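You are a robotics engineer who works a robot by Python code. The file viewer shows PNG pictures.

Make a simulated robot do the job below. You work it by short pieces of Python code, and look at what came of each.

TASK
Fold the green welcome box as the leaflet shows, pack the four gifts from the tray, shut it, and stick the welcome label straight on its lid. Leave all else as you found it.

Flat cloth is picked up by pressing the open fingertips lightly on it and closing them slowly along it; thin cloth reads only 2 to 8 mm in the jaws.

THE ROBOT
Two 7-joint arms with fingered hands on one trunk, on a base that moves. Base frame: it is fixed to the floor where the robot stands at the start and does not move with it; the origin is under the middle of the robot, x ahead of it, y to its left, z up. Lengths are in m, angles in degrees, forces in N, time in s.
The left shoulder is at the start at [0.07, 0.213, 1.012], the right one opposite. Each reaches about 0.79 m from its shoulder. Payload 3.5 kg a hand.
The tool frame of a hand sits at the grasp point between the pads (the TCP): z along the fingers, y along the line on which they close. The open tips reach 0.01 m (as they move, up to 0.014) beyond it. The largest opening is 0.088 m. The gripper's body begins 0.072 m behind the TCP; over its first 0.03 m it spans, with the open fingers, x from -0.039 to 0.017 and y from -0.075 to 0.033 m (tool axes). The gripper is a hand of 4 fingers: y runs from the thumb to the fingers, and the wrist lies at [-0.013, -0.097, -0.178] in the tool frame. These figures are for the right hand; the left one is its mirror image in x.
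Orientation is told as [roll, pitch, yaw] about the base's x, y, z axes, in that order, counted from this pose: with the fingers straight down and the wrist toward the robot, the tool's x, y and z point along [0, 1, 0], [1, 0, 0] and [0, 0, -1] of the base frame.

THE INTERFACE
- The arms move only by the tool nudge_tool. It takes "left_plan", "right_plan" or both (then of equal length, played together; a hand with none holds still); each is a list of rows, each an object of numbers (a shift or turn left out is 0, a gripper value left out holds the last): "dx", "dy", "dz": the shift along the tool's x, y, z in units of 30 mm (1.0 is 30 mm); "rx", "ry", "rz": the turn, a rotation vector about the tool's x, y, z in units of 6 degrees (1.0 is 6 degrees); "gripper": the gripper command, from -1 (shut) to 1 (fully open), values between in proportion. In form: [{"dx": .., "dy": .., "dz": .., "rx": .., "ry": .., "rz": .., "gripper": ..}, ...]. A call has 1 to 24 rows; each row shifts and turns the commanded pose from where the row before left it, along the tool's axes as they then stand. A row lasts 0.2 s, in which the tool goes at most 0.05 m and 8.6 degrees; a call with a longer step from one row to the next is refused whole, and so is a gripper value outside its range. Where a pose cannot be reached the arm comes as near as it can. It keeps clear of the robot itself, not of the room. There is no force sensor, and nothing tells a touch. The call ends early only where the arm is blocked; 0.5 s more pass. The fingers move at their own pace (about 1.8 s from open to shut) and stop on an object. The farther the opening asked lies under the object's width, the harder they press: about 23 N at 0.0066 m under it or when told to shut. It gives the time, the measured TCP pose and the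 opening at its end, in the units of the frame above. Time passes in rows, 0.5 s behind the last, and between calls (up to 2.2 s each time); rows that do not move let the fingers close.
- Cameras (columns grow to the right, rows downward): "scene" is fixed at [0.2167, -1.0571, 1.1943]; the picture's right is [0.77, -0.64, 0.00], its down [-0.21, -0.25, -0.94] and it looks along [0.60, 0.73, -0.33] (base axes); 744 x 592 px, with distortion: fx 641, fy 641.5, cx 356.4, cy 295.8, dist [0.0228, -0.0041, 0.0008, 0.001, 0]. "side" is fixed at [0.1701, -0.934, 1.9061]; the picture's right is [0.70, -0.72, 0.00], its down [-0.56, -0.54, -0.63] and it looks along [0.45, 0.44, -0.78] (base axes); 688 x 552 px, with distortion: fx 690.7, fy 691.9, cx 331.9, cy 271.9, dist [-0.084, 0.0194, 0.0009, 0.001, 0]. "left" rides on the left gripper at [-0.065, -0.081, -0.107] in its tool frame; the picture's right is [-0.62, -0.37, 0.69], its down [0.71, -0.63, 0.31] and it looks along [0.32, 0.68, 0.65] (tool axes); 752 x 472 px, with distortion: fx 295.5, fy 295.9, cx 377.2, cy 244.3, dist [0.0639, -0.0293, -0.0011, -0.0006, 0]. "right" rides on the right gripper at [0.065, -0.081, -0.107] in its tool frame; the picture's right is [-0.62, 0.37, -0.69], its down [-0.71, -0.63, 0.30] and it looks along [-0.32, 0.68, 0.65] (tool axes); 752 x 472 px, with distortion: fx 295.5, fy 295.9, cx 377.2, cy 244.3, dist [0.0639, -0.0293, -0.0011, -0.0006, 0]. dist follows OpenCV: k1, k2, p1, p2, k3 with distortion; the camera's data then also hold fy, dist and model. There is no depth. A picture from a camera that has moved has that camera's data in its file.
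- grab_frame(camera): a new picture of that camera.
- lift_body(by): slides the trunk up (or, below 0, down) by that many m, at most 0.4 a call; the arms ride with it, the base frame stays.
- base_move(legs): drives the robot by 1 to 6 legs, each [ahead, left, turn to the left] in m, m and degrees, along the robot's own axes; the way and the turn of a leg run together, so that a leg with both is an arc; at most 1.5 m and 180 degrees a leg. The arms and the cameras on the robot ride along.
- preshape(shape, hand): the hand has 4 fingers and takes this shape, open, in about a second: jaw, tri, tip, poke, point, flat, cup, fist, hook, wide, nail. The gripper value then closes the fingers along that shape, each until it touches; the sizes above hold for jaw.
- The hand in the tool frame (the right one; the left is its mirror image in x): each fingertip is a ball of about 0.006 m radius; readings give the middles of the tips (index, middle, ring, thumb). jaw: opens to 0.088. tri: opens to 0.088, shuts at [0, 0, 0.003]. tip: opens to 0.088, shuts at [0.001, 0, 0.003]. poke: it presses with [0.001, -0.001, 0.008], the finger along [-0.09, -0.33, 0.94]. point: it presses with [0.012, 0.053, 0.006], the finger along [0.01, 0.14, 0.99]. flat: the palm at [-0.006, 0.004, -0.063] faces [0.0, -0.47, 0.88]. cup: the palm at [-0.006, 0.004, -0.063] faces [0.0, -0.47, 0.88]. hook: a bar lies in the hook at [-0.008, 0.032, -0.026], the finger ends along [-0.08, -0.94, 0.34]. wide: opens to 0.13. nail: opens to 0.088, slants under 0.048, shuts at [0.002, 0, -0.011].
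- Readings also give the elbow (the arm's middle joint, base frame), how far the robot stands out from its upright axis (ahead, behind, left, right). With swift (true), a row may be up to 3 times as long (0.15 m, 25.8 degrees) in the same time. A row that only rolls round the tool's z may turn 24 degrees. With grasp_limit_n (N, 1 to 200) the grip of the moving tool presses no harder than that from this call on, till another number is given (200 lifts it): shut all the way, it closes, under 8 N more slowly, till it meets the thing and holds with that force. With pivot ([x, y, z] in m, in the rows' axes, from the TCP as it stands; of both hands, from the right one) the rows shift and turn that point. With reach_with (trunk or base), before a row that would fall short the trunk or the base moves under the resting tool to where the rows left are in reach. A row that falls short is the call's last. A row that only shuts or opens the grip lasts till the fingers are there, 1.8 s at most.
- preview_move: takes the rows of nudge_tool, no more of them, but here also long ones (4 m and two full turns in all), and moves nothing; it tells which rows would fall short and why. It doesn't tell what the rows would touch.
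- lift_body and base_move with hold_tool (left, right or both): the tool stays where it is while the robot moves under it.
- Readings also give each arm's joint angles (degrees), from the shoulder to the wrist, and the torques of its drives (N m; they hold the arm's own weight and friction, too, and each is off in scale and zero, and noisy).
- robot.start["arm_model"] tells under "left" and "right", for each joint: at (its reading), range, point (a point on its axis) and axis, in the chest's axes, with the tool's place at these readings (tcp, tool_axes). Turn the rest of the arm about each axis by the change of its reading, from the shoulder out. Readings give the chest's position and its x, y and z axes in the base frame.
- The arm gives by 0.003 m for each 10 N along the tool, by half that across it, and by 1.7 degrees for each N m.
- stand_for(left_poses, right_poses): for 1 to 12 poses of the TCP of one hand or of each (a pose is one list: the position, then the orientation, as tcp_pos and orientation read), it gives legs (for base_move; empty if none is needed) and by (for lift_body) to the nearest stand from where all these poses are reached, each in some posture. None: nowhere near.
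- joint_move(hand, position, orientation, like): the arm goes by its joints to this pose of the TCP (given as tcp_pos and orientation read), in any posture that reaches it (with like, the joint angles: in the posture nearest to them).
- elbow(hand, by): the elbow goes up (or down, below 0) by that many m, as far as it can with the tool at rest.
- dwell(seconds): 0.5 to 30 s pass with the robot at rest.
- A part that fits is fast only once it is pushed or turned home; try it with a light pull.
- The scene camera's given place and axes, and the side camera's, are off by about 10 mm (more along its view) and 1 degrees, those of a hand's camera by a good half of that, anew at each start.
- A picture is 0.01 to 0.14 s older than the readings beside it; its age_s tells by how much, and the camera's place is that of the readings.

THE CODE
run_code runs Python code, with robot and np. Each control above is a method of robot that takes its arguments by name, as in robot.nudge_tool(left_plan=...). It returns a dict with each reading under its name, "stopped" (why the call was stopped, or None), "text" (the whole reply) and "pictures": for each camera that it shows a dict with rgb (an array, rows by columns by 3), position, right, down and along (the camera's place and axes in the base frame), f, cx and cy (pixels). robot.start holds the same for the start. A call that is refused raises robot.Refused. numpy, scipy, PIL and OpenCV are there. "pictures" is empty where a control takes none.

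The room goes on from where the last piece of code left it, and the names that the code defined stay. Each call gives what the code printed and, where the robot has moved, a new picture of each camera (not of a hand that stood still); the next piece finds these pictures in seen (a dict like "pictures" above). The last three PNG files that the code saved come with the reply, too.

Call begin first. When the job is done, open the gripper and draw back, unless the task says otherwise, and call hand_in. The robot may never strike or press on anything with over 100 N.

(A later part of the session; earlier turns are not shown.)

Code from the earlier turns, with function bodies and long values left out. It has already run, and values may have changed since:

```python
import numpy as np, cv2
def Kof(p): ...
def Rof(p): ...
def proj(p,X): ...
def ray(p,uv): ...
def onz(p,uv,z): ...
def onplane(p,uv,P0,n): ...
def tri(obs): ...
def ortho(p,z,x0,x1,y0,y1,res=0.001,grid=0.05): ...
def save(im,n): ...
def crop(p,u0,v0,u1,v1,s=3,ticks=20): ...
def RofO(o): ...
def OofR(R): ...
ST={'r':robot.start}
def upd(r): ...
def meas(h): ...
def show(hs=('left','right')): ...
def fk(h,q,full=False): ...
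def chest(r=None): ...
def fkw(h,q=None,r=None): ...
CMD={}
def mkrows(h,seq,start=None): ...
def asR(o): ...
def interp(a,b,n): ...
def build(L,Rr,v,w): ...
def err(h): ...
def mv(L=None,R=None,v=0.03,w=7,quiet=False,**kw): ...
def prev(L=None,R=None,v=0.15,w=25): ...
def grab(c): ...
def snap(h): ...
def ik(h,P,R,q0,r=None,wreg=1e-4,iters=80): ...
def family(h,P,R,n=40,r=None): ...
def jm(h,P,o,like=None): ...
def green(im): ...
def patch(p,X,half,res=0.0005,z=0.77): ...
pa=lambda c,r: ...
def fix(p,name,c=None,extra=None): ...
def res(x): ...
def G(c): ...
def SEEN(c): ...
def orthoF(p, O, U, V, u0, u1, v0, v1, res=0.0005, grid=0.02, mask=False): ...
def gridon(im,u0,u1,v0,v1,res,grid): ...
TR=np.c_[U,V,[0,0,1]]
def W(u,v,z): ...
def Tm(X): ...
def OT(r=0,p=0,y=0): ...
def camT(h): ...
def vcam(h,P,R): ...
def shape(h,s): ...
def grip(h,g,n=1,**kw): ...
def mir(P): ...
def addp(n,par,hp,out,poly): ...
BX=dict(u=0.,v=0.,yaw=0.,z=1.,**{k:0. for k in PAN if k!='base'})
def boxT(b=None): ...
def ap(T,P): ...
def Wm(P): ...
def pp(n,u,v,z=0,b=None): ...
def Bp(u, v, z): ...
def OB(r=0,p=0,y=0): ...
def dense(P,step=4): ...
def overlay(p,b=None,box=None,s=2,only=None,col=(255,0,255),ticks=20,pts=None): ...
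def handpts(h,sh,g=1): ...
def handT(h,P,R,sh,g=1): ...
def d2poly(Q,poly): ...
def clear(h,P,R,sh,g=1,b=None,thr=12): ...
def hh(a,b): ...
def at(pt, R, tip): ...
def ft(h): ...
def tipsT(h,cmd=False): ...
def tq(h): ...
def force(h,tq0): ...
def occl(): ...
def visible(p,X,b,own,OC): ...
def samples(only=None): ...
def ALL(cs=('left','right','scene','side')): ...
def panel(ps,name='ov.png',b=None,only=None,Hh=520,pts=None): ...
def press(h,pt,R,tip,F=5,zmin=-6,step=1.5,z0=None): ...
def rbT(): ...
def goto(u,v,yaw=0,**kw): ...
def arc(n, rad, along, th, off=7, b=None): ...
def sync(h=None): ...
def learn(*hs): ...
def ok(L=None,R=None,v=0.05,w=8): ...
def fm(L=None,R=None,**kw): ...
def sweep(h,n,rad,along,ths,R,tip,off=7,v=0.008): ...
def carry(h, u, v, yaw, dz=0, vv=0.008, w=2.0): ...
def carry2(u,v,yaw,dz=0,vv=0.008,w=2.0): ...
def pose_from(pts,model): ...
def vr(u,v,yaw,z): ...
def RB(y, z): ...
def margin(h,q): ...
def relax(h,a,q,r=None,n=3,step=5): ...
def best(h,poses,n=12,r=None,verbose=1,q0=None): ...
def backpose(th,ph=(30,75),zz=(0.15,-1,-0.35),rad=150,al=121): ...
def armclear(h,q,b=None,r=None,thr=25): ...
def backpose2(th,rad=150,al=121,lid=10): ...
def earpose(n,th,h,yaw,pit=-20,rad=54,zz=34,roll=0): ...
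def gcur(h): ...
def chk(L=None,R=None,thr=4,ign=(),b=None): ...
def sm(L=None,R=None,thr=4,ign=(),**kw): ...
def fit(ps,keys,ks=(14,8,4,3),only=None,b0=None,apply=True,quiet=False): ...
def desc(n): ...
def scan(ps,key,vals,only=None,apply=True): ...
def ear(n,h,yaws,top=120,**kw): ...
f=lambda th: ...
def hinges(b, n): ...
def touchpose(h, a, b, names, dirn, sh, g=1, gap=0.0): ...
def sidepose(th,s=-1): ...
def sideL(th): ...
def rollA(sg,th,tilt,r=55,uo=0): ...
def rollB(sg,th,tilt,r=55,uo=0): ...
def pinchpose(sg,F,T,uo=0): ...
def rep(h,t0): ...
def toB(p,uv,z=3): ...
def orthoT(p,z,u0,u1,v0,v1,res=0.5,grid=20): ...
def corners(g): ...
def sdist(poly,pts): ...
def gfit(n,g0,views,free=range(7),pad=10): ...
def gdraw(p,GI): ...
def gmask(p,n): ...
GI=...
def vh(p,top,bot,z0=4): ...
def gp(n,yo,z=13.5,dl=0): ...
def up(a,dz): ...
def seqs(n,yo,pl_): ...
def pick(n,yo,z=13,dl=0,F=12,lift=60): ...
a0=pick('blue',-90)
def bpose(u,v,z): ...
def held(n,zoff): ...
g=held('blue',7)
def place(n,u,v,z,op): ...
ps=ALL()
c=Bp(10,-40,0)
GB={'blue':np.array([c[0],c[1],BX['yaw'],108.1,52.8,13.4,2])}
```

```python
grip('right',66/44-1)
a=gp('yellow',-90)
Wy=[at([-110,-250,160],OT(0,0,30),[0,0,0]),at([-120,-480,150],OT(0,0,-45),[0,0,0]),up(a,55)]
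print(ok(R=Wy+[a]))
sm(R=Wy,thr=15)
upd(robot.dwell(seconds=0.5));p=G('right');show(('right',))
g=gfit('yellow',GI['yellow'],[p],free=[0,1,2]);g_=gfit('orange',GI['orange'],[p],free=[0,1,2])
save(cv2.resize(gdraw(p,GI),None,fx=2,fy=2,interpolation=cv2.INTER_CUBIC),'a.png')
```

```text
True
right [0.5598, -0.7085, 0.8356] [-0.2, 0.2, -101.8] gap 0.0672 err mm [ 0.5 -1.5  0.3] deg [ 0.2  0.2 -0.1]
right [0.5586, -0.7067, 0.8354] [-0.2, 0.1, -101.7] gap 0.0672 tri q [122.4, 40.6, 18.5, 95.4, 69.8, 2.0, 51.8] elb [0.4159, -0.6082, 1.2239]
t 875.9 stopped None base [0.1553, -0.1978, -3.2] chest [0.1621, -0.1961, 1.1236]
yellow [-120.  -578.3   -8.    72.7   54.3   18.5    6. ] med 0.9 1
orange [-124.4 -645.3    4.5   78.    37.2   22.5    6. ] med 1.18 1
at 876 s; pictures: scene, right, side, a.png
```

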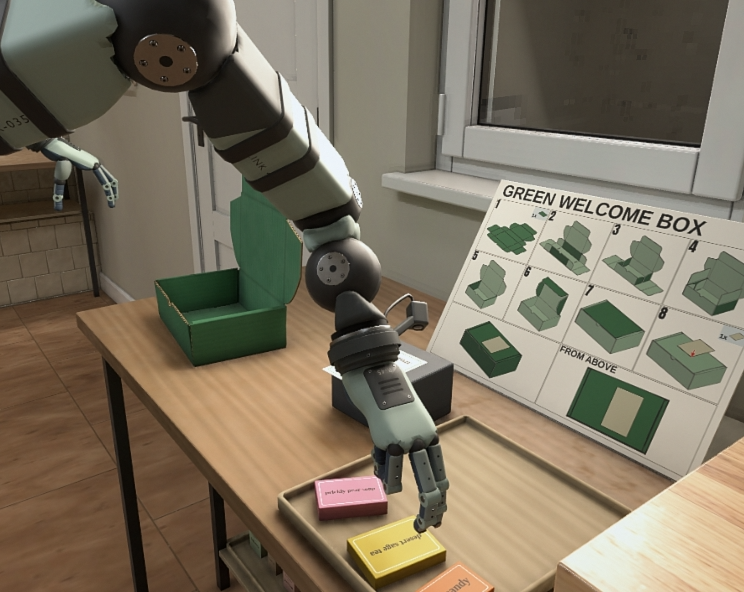

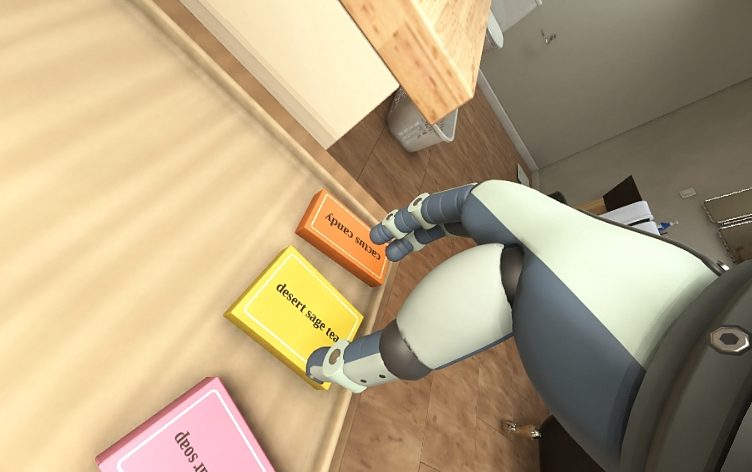

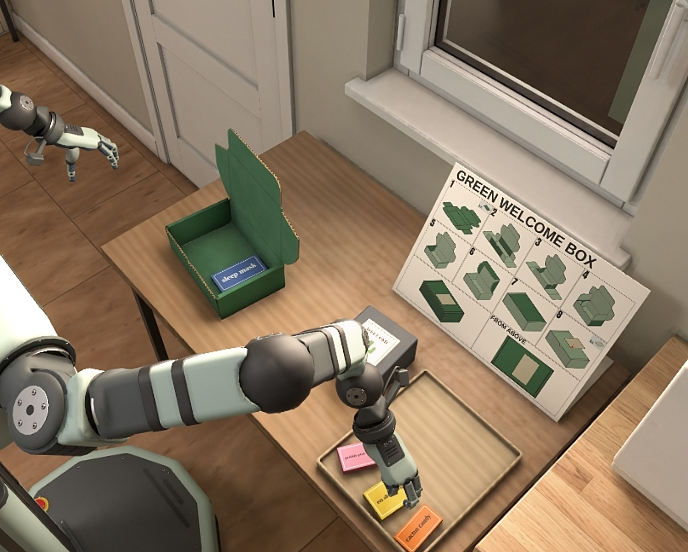

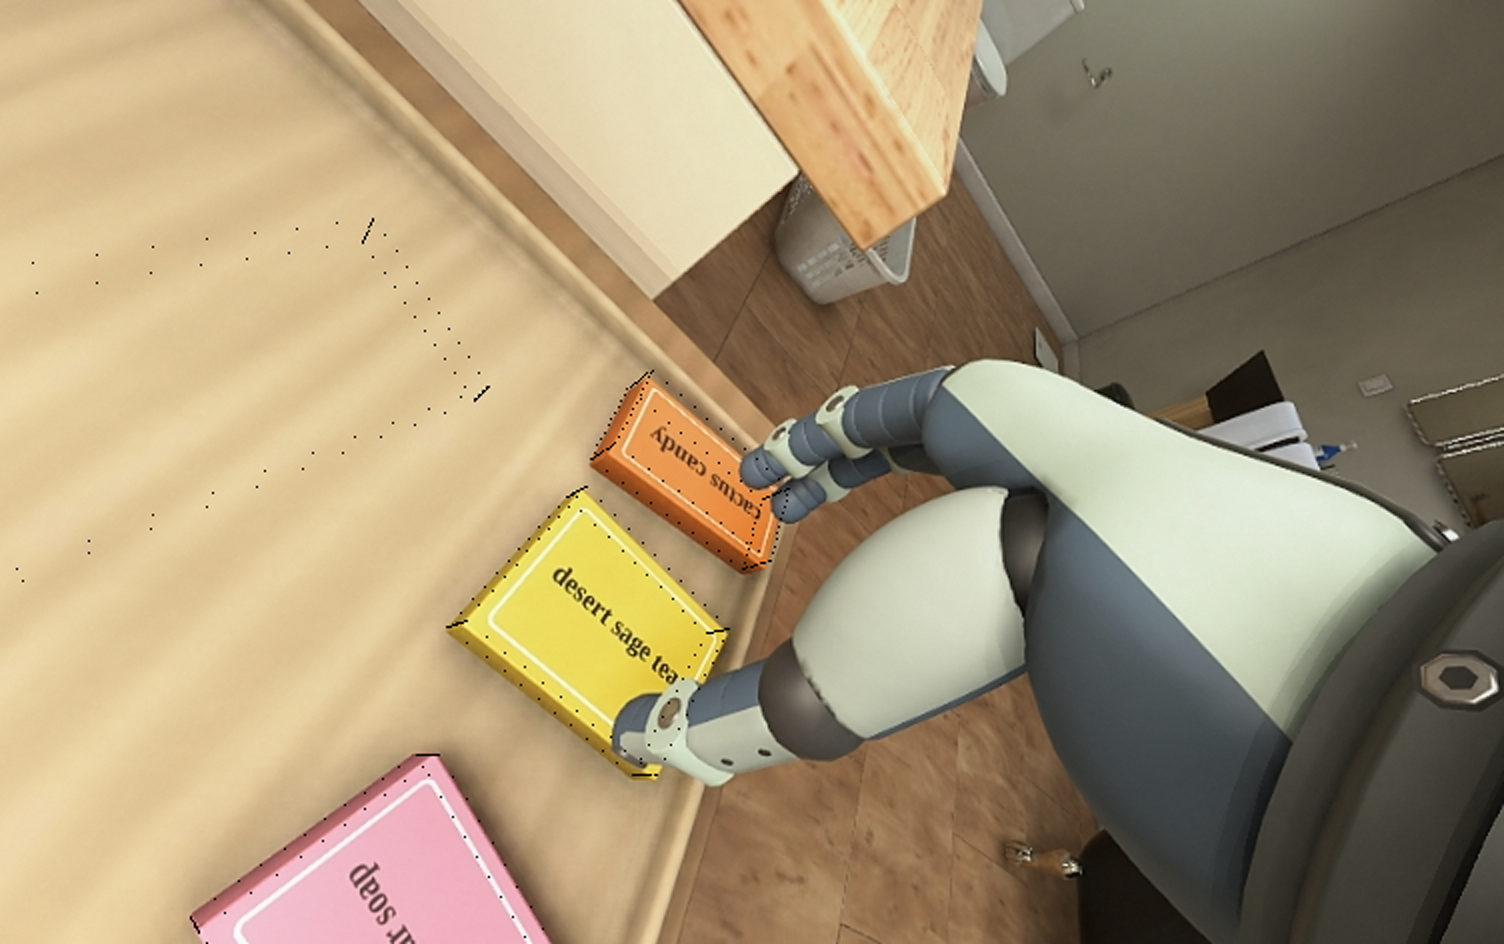

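```python
GI['yellow'][:2]=(-119,-574.5)
a0=pick('yellow',-90,z=13,dl=-3)
p=G('right');g=held('yellow',7);print(np.round(g,1));g2=gfit('yellow',g,[p],free=[0,1,2])
```

```text
3 [-0.2  0.3  0.6] [[-117.7, -614.2, 16.6], [-131.8, -613.1, 18.7], [-113.4, -537.0, 18.1]]
0 [ 0.1 -0.1 -0.2] [[-118.1, -612.6, 12.5], [-132.2, -611.4, 14.6], [-113.8, -535.4, 14.0]]
gap 0.0489 [[-117.5, -604.7, 14.3], [-130.9, -603.6, 14.8], [-139.5, -566.3, 71.6], [-115.3, -542.0, 14.0]]
right [0.5557, -0.7048, 0.84] [-0.1, 0.1, -101.7] gap 0.0489 err mm [ 0.4 -0.1  0.2] deg [0.1 0.1 0. ]
[-121.6 -574.2   -8.4   72.7   54.3   78.8   66.2]
yellow [-119.3 -574.4   -9.6   72.7   54.3   78.8   66.2] med 2.06 1
at 884 s; pictures: scene, right, side
```

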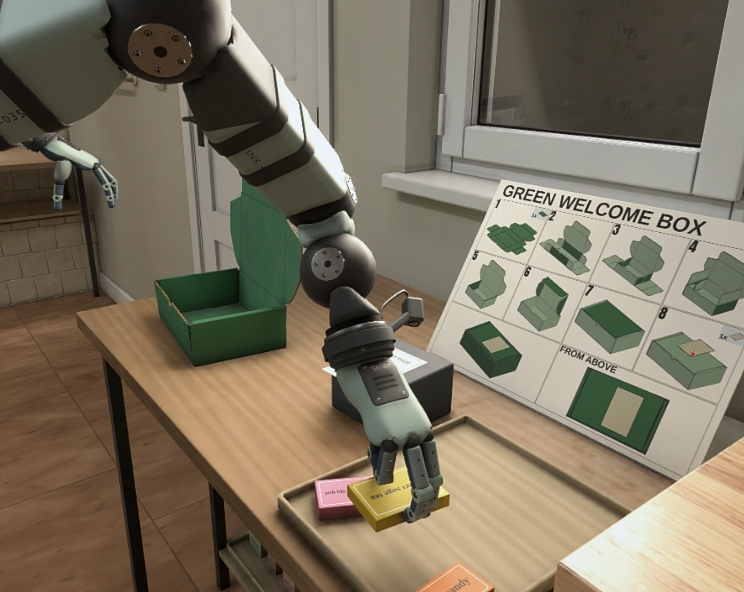

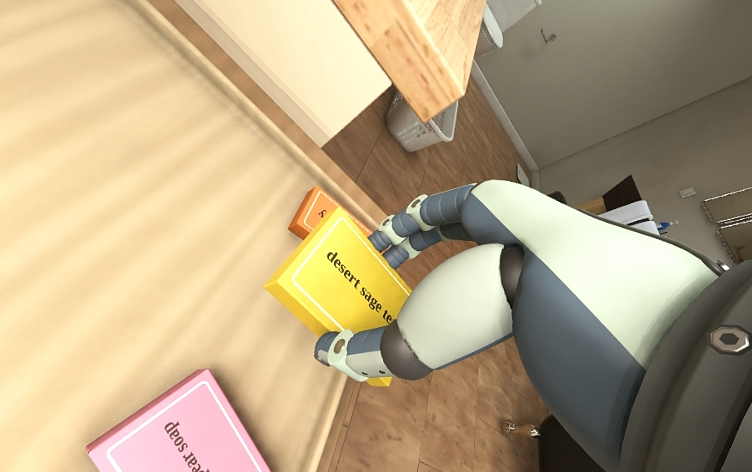

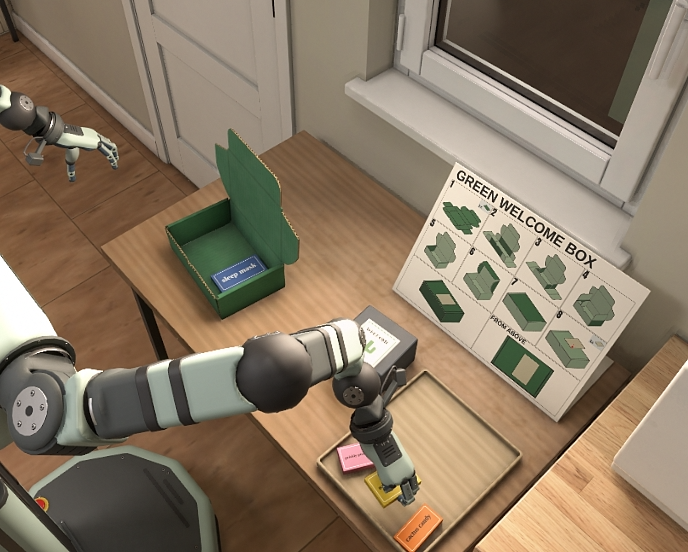

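```python
sm(R=[up(a0,140),at([-120,-480,160],OT(0,0,-45),[0,0,0]),at([-110,-250,160],OT(0,0,30),[0,0,0]),bpose(0,37,120)],v=0.025)
ps=ALL();fit(ps[:2],['u','v','yaw'])
g=held('yellow',7);print(np.round(g,1));g2=gfit('yellow',g,[ps[1]],free=[0,1,2])
assert np.linalg.norm(g2[:2]-g[:2])<7
place('yellow',14,37,9,62)
ps=ALL();fit(ps[:2],['u','v','yaw'])
c=Bp(12,37,0);GB['yellow']=gfit('yellow',[c[0],c[1],BX['yaw'],72.7,53,14.5,2],[ps[1]],free=[0,1,2]);print(c)
```

```text
right [0.6921, -0.0789, 0.8863] [0.0, 0.0, 79.3] gap 0.0488 err mm [-0.7  1.3 -0.5] deg [0.  0.  0.2]
fit {'u': '-21.0±0.2', 'v': '19.8±0.2', 'yaw': '-7.6±0.1'} rms 0.67
[-15.3  57.7 172.6  72.7  54.3 125.  112.5]
yellow [-17.7  56.9 171.4  72.7  54.3 125.  112.5] med 1.15 1
3 [ 0.1 -0.4  0.2] [12.  11.4 12.1]
1 [-0.3  0.3  1.7] [11.1 10.5 11.2]
-0.5 [-0.3  0.9  3.6] [10.8 10.3 10.8]
gap 0.0629
fit {'u': '-20.9±0.2', 'v': '20.9±0.2', 'yaw': '-7.5±0.1'} rms 0.68
yellow [-4.3 55.7 -7.6 72.7 53.  14.5  2. ] med 0.89 1
[-4.136  56.0254  0.    ]
at 902 s; pictures: scene, right, side
```

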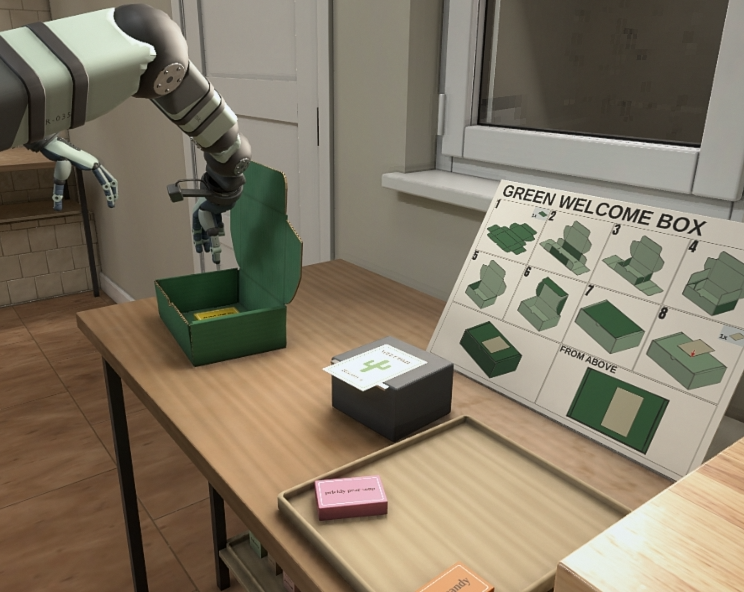

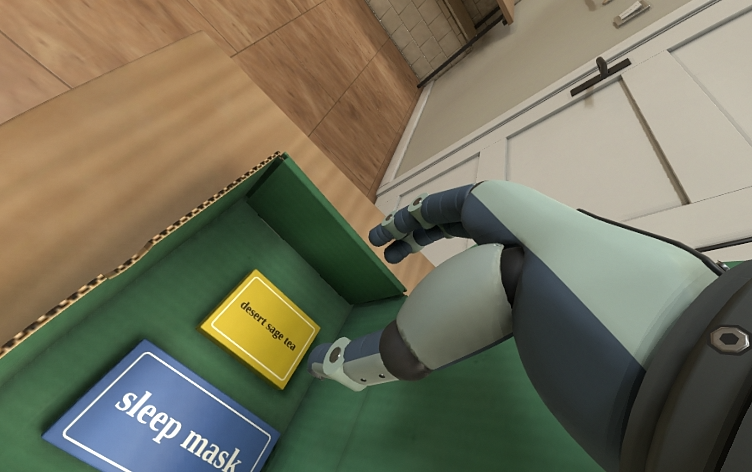

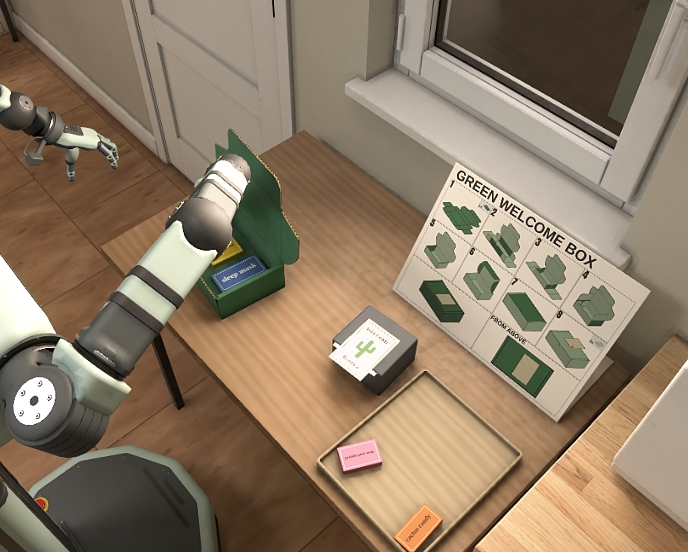

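```python
grip('right',54/44-1)
a=gp('pink',-90,dl=2)
Wy=[at([-110,-250,160],OT(0,0,30),[0,0,0]),at([-120,-450,160],OT(0,0,-50),[0,0,0]),up(a,100),up(a,50)]
print(ok(R=Wy+[a]),clear('right',*a,'tri',54/44-1,thr=20))
sm(R=Wy,thr=12)
upd(robot.dwell(seconds=0.5));p=G('right');show(('right',))
g=gfit('pink',GI['pink'],[p],free=[0,1,2])
save(cv2.resize(gdraw(p,GI),None,fx=2,fy=2,interpolation=cv2.INTER_CUBIC),'a.png')
```

```text
True {'table': (9.1, 'index'), 'rimL': (3.5, 'thumb')}
right [0.5724, -0.6243, 0.8297] [-0.1, -0.1, -121.3] gap 0.0535 err mm [-2.7 -0.2 -0.6] deg [-0.   0.1 -0.2]
right [0.5725, -0.6243, 0.8301] [-0.1, -0.1, -121.3] gap 0.0535 tri q [118.8, 19.5, 13.9, 92.7, 64.5, -23.5, 80.1] elb [0.4721, -0.5203, 1.2307]
t 911.6 stopped None base [0.1553, -0.1978, -3.2] chest [0.1641, -0.1953, 1.1203]
pink [-110.8 -490.9  -27.6   66.9   43.8   22.1    6. ] med 0.61 1
at 912 s; pictures: scene, right, side, a.png
```

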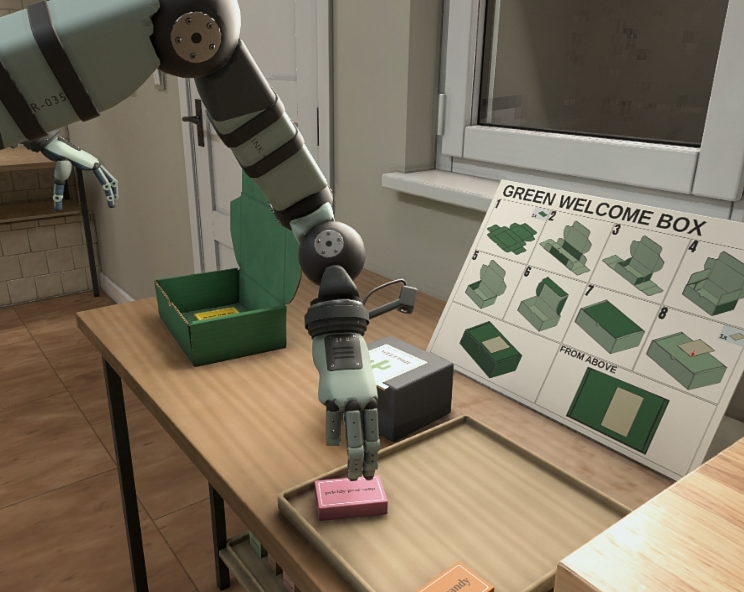

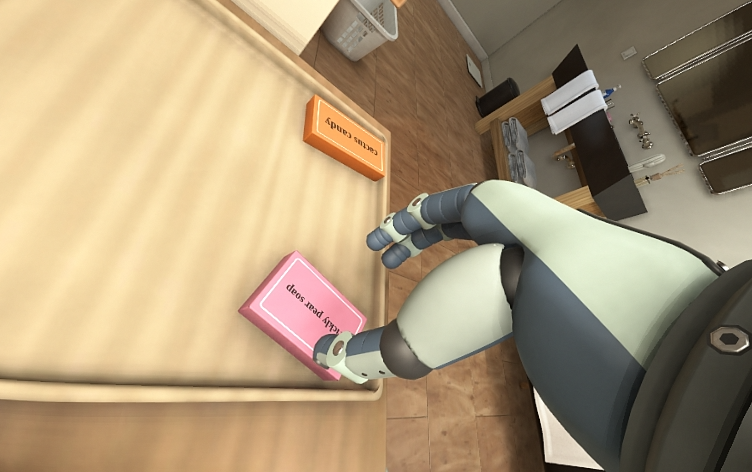

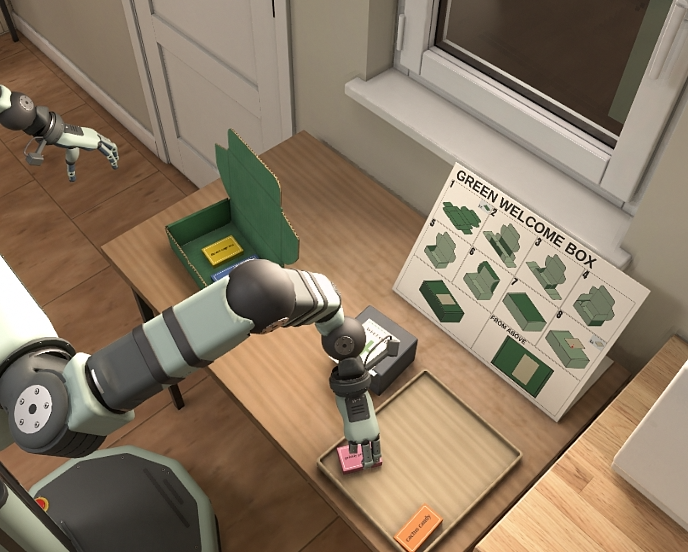

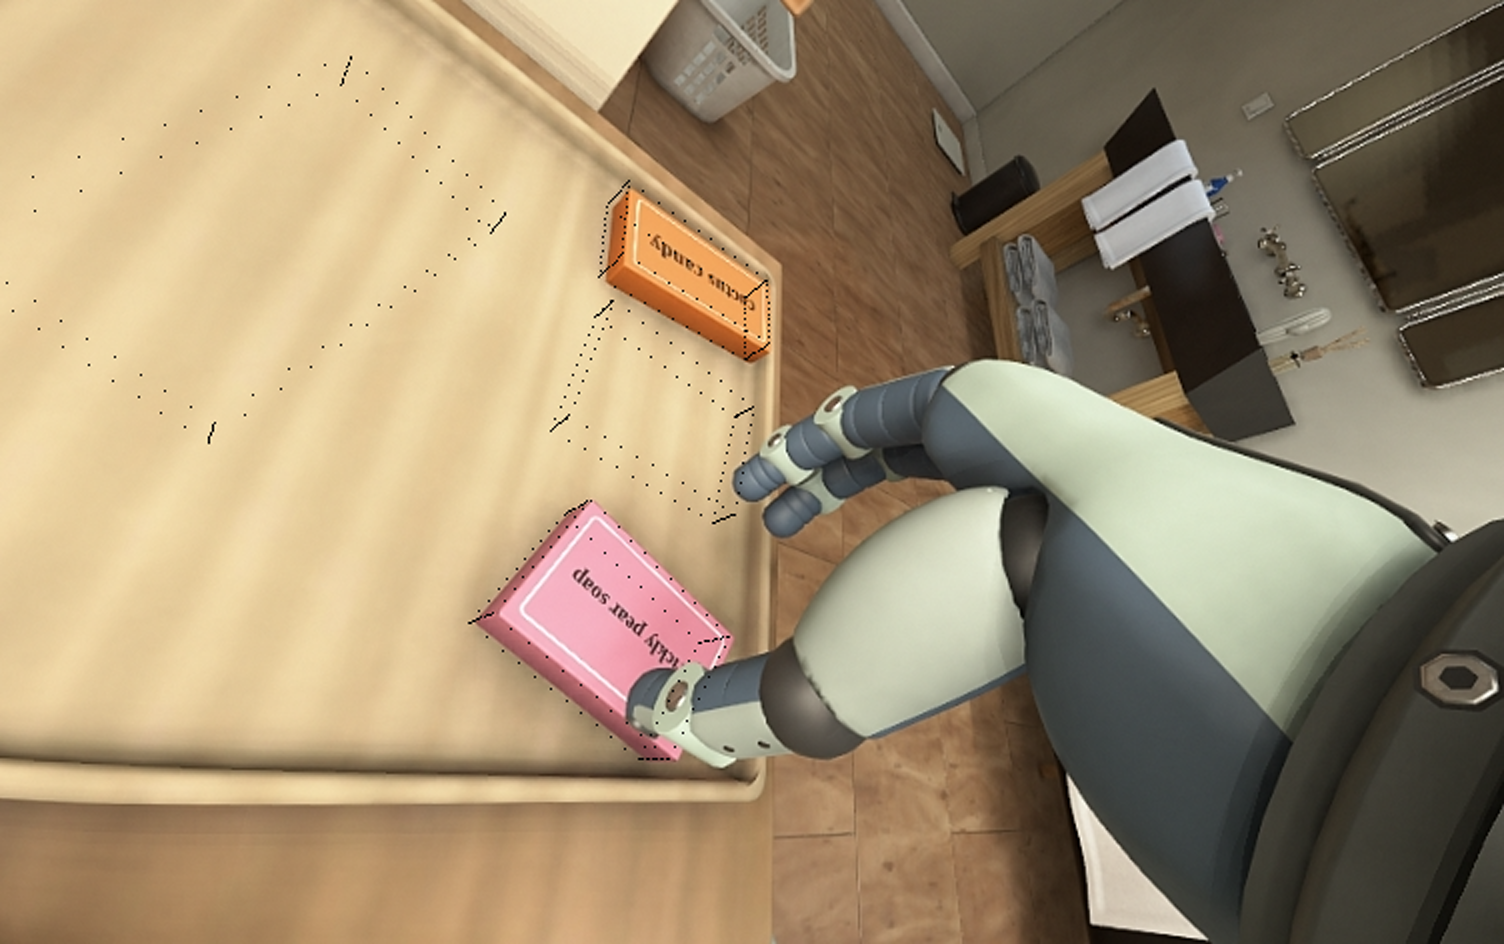

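```python
GI['pink'][:2]=(-109.5,-490.8)
a0=pick('pink',-90,z=14,dl=0)
assert 0.036<ST['r']['right_finger_gap']<0.048
sm(R=[up(a0,140),at([-120,-450,160],OT(0,0,-50),[0,0,0]),at([-110,-250,160],OT(0,0,30),[0,0,0]),bpose(4,37,110)],v=0.025)
ps=ALL();fit(ps[:2],['u','v','yaw'])
g=held('pink',8);print(np.round(g,1));g2=gfit('pink',g,[ps[1]],free=[0,1,2])
```

```text
3 [-0.2  0.2 -0.3] [[-115.5, -525.0, 17.3], [-129.5, -516.7, 16.7], [-91.4, -462.9, 17.2]]
0 [0.1 0.7 0.3] [[-115.7, -526.6, 14.3], [-129.7, -518.2, 13.8], [-91.6, -464.4, 14.3]]
gap 0.039 [[-112.7, -518.3, 14.0], [-125.1, -511.6, 14.5], [-122.9, -478.3, 68.9], [-94.0, -468.3, 15.6]]
right [0.5732, -0.6231, 0.841] [0.0, -0.1, -121.3] gap 0.0391 err mm [1.1 0.1 0.2] deg [-0.1  0.1 -0.2]
right [0.6938, -0.0782, 0.8756] [0.2, -0.1, 79.0] gap 0.0384 err mm [-1.5  1.5 -1.2] deg [ 0.1  0.2 -0.2]
fit {'u': '-25.8±0.2', 'v': '21.5±0.2', 'yaw': '-8.3±0.1'} rms 0.9
[-13.6  58.5 172.3  66.9  43.8 116.9 100.8]
pink [-11.   59.9 171.8  66.9  43.8 116.9 100.8] med 0.64 1
at 928 s; pictures: scene, right, side
```

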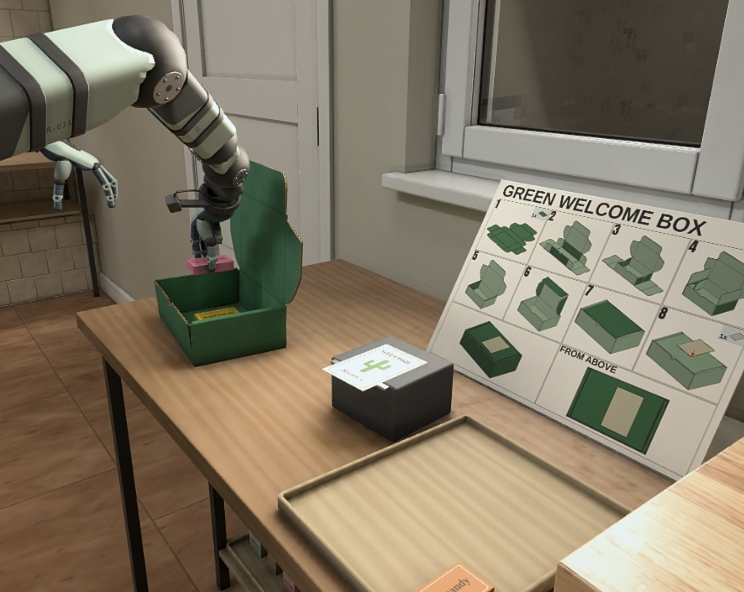

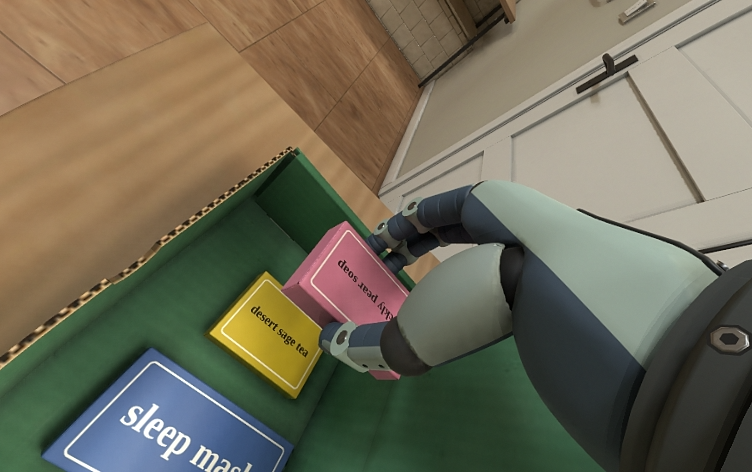

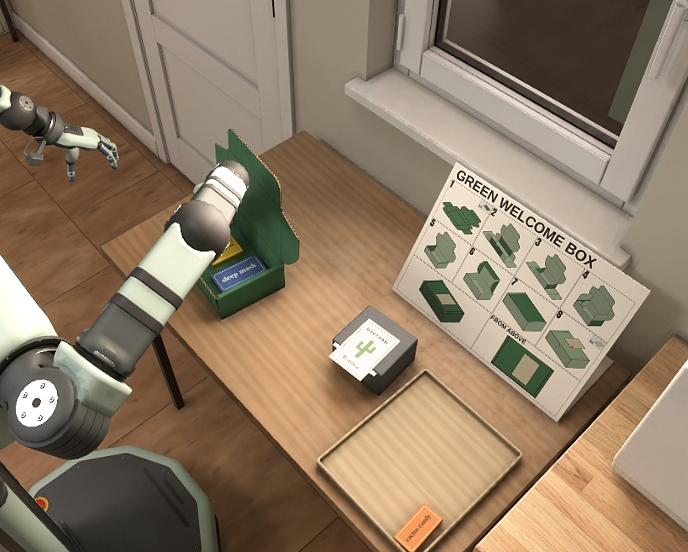

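```python
BX.update(u=-20.5,v=20,yaw=-7.6)
gy=gfit('yellow',GB['yellow'],[ps[1]],free=[0,1,2])
Bi=np.linalg.inv(boxT()['base']);cy=ap(Bi,[gy[0],gy[1],0]);off=g2[:2]-g[:2];print(cy,off)
place('pink',cy[0]-off[0],cy[1]-off[1],14.5+8,49)
ps=ALL();fit(ps[2:],['u','v','yaw'],apply=False);fit(ps[:1],['u','v','yaw'],apply=False)
```

```text
yellow [-3.6 55.5 -7.7 72.7 53.  14.5  2. ] med 0.89 1
[12.0281 37.4514 -1.    ] [2.6443 1.4602]
3 [ 0.4  0.8 -1. ] [26.4 26.8 27.6]
1 [ 0.6  1.1 -1. ] [23.8 23.8 24. ]
-0.5 [1.1 0.8 1.3] [23.3 23.3 24.4]
gap 0.0489
fit {'u': '-17.6±0.2', 'v': '20.2±0.2', 'yaw': '-7.4±0.1'} rms 0.76
fit {'u': '-20.7±0.2', 'v': '20.3±0.2', 'yaw': '-7.6±0.1'} rms 0.62
at 938 s; pictures: scene, right, side
```

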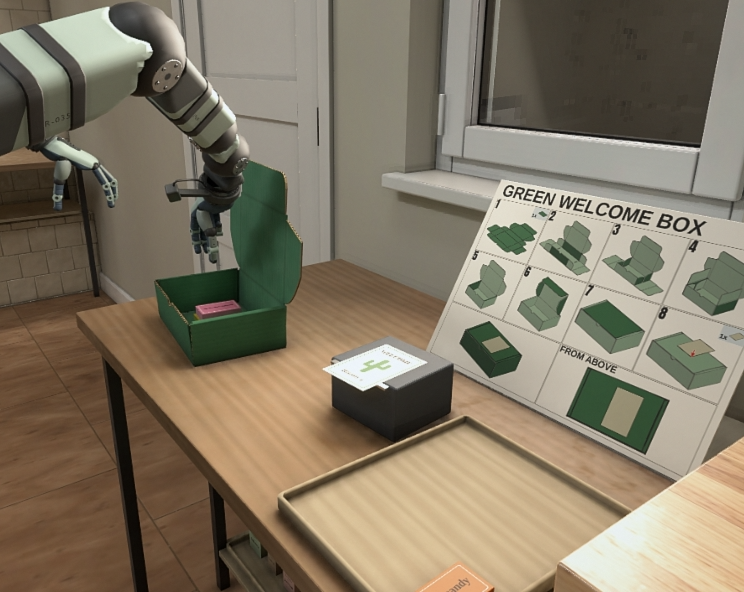

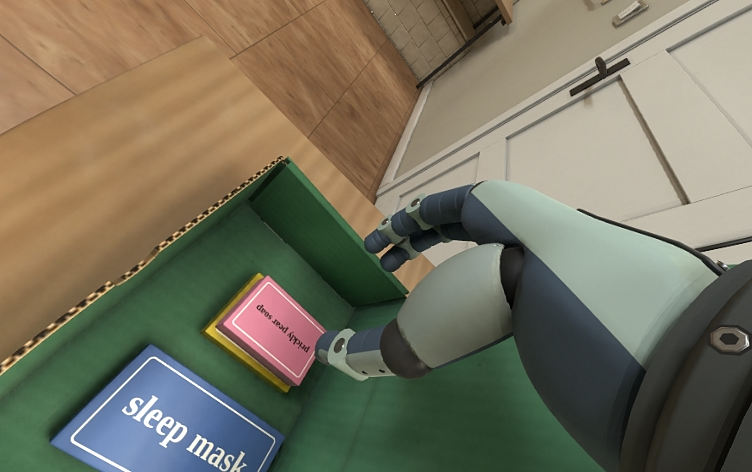

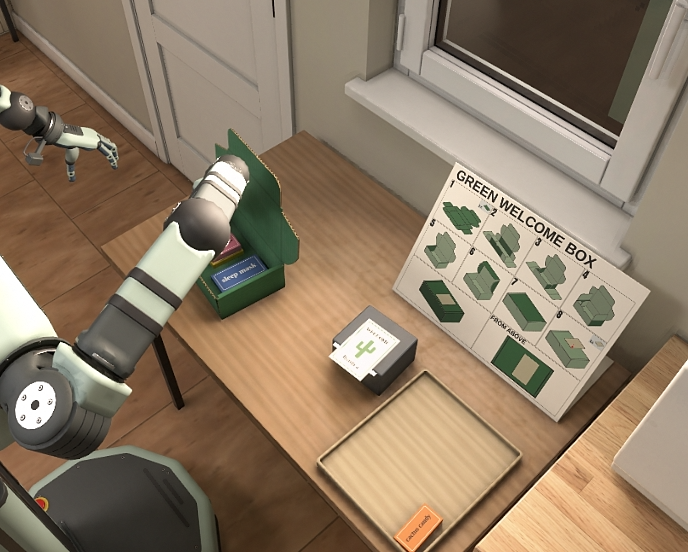

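```python
grip('right',60/44-1)
Ro=OT(0,0,-86)
def fo(v,z,u=-121): return at([u,v,z],Ro,[0,36.5,4.5])
Wy=[at([-110,-250,160],OT(0,0,30),[0,0,0]),at([-120,-480,150],OT(0,0,-45),[0,0,0]),fo(-673,90),fo(-673,45)]
print(ok(R=Wy+[fo(-673,20)]))
sm(R=Wy,thr=12)
upd(robot.dwell(seconds=0.5));p=G('right');show(('right',));print(np.round(tipsT('right'),1),ft('right'))
g=gfit('orange',GI['orange'],[p],free=[0,1,2])
save(cv2.resize(gdraw(p,{'o':g}),None,fx=2,fy=2,interpolation=cv2.INTER_CUBIC),'a.png')
save(np.hstack([orthoT(p,z,-190,-40,-710,-600,res=0.25,grid=10) for z in (17,22)]),'b.png')
```

```text
True
right [0.5489, -0.7655, 0.8122] [0.2, 0.0, -89.2] gap 0.0595 err mm [ 1.7  0.9 -0.1] deg [ 0.  -0.2  0.1]
right [0.549, -0.7654, 0.8124] [0.1, 0.0, -89.2] gap 0.0595 tri q [126.8, 42.6, 1.1, 95.6, 49.5, 8.4, 37.1] elb [0.3956, -0.6254, 1.2274]
t 947.5 stopped None base [0.1553, -0.1978, -3.2] chest [0.1621, -0.195, 1.1208]
[[-110.8 -670.6   46.8]
 [-127.2 -672.9   46.6]
 [-142.6 -630.7   96.4]
 [-124.7 -599.7   46.6]] [[  8.5  35.8   2.8]
 [ -8.   36.9   3. ]
 [-20.3  -6.3 -46.8]
 [ -0.3 -35.9   3. ]]
orange [-125.8 -646.7    4.2   78.    37.2   22.5    6. ] med 0.6 1
at 948 s; pictures: scene, right, side, a.png, b.png
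```

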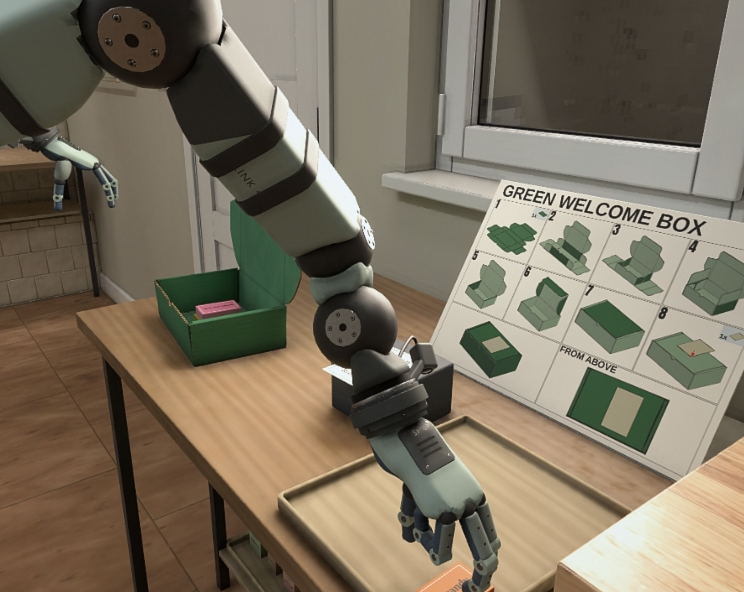

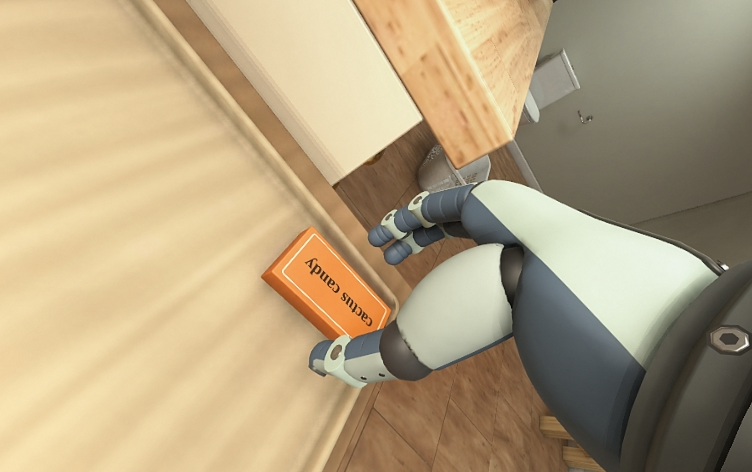

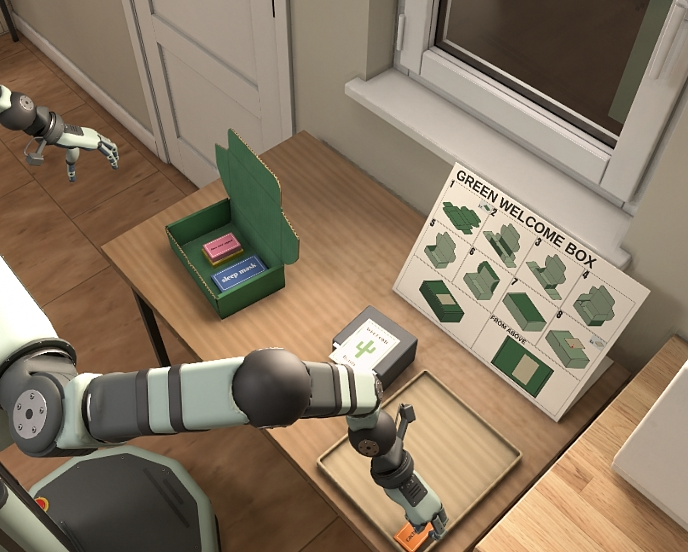

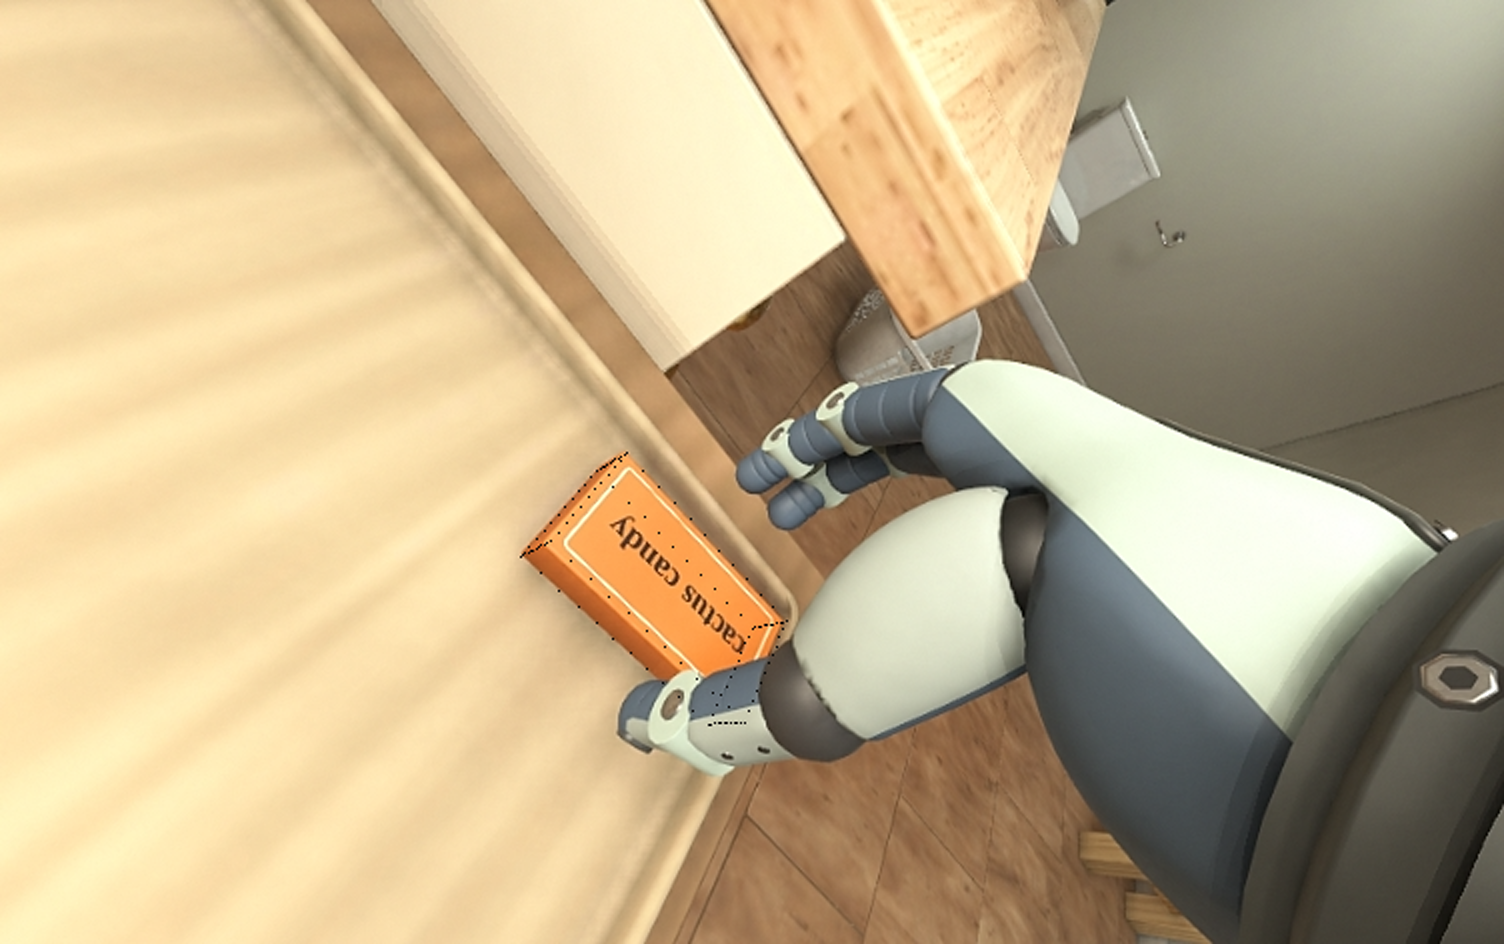

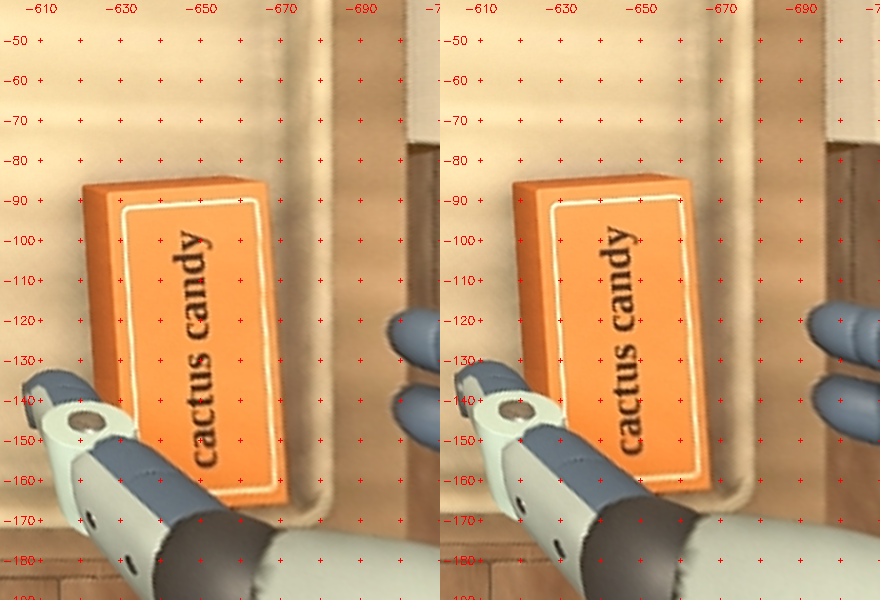

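```python
def fo(v,z,u=-121): return at([u,v,z],Ro,[0,36.5,3.2])
mv(R=fo(-672.5,30),v=0.005,quiet=True);t0=tq('right')
for v_,z_ in((-672.5,24),(-672,21.5),(-669,19.5),(-666,17),(-662,15),(-655,14)):
    mv(R=fo(v_,z_),v=0.002,quiet=True);f=force('right',t0);print(v_,z_,np.round(f,1),np.round(tipsT('right')[[0,1]],1).tolist())
    if f[2]>7: break
p=G('right');g0=GI['orange'].copy();g0[1]+=14;g=gfit('orange',g0,[p],free=[0,1,2],pad=25)
```

```text
-672.5 24 [-0.2 -0.1 -0. ] [[-111.2, -671.6, 23.7], [-127.6, -673.9, 23.5]]
-672 21.5 [ 0.2 -0.2  0.1] [[-110.7, -670.3, 21.9], [-127.1, -672.6, 21.7]]
-669 19.5 [ 0.2 -0.6  0.6] [[-109.3, -668.9, 19.9], [-125.7, -671.2, 19.7]]
-666 17 [ 0.7 -0.6 -0.1] [[-109.9, -664.0, 18.4], [-126.3, -666.3, 18.2]]
-662 15 [ 0.9 -0.5 -0.2] [[-111.1, -659.9, 15.3], [-127.5, -662.2, 15.1]]
-655 14 [ 1.  -0.4 -0. ] [[-109.2, -655.4, 14.3], [-125.6, -657.7, 14.0]]
orange [-123.7 -628.9    5.4   78.    37.2   22.5    6. ] med 1.17 1
at 954 s; pictures: scene, right, side
```

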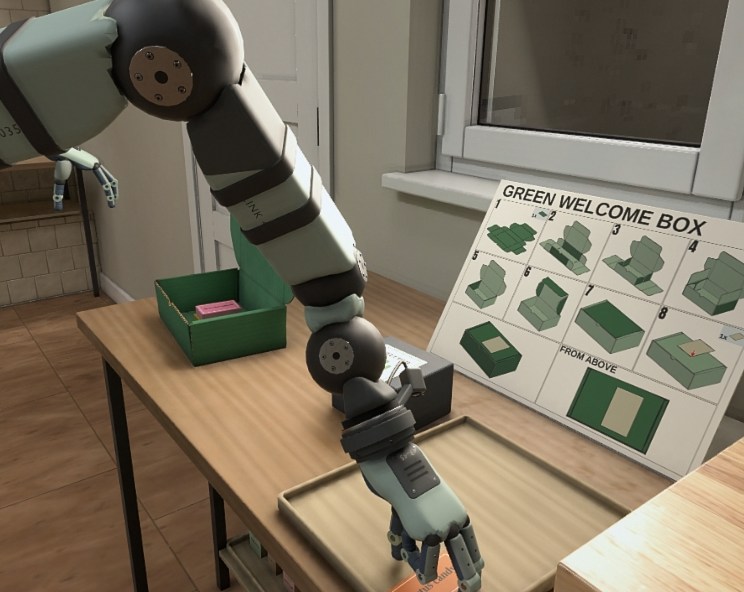

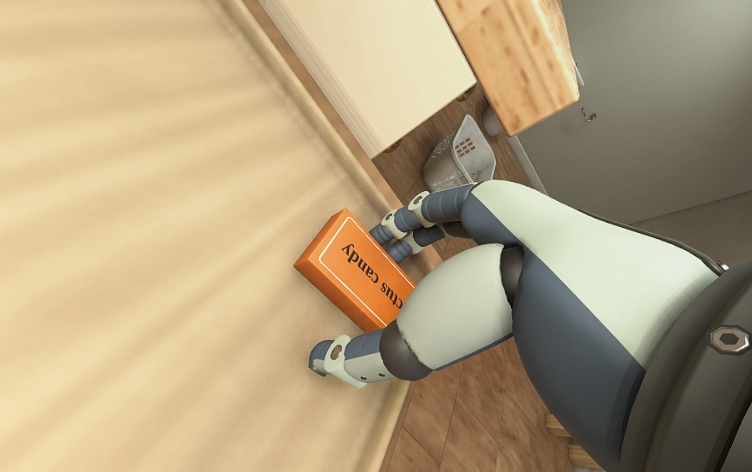

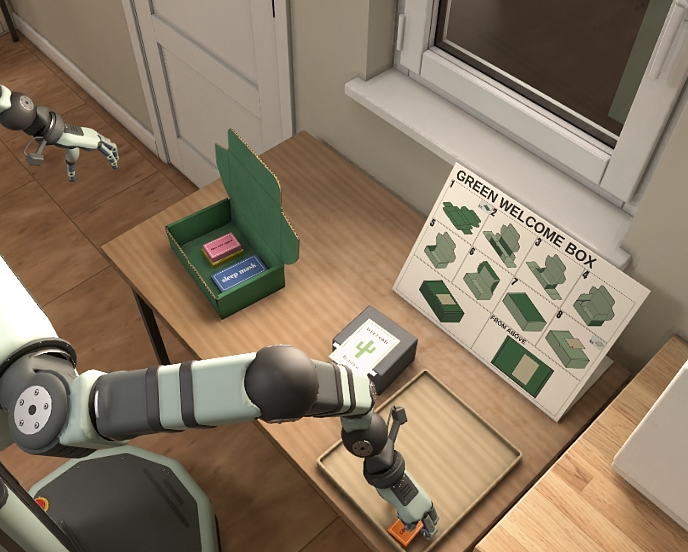

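```python
GI['orange'][:3]=(-124,-629,5)
a0=gp('orange',-90,z=14,dl=1);mv(R=a0,v=0.004,quiet=True)
grip('right',-1,grasp_limit_n=12);grip('right',-1,n=2);print(ST['r']['right_finger_gap'])
assert 0.028<ST['r']['right_finger_gap']<0.042
mv(R=(a0[0]+TR@np.array([3,0,5])/1000,a0[1]),v=0.003,quiet=True);mv(R=(a0[0]+TR@np.array([5,0,50])/1000,a0[1]),v=0.012)
sm(R=[(a0[0]+TR@np.array([0,50,140])/1000,a0[1]),at([-120,-450,160],OT(0,0,-40),[0,0,0]),at([-110,-250,160],OT(0,0,30),[0,0,0]),bpose(4,-38,110)],v=0.025)
ps=ALL()
g=held('orange',8);print(np.round(g,1));g2=gfit('orange',g,[ps[1]],free=[0,1,2]);gb=gfit('blue',GB['blue'],[ps[1]],free=[0,1,2])
```

```text
0.0333
right [0.558, -0.7583, 0.8309] [0.0, 0.0, -88.2] gap 0.0333 err mm [1.8 0.7 0.1] deg [0.  0.  0.1]
right [0.6815, -0.1548, 0.8764] [0.0, 0.0, 79.3] gap 0.0334 err mm [ 0.  -0.5 -0.4] deg [0.  0.  0.2]
[-21.5 -18.7 172.6  78.   37.2 118.1 101.6]
orange [-17.5 -22.5 171.3  78.   37.2 118.1 101.6] med 2.96 1
blue [-14.5 -17.1  -7.8 108.1  52.8  13.4   2. ] med 0.5 1
at 967 s; pictures: scene, right, side
```

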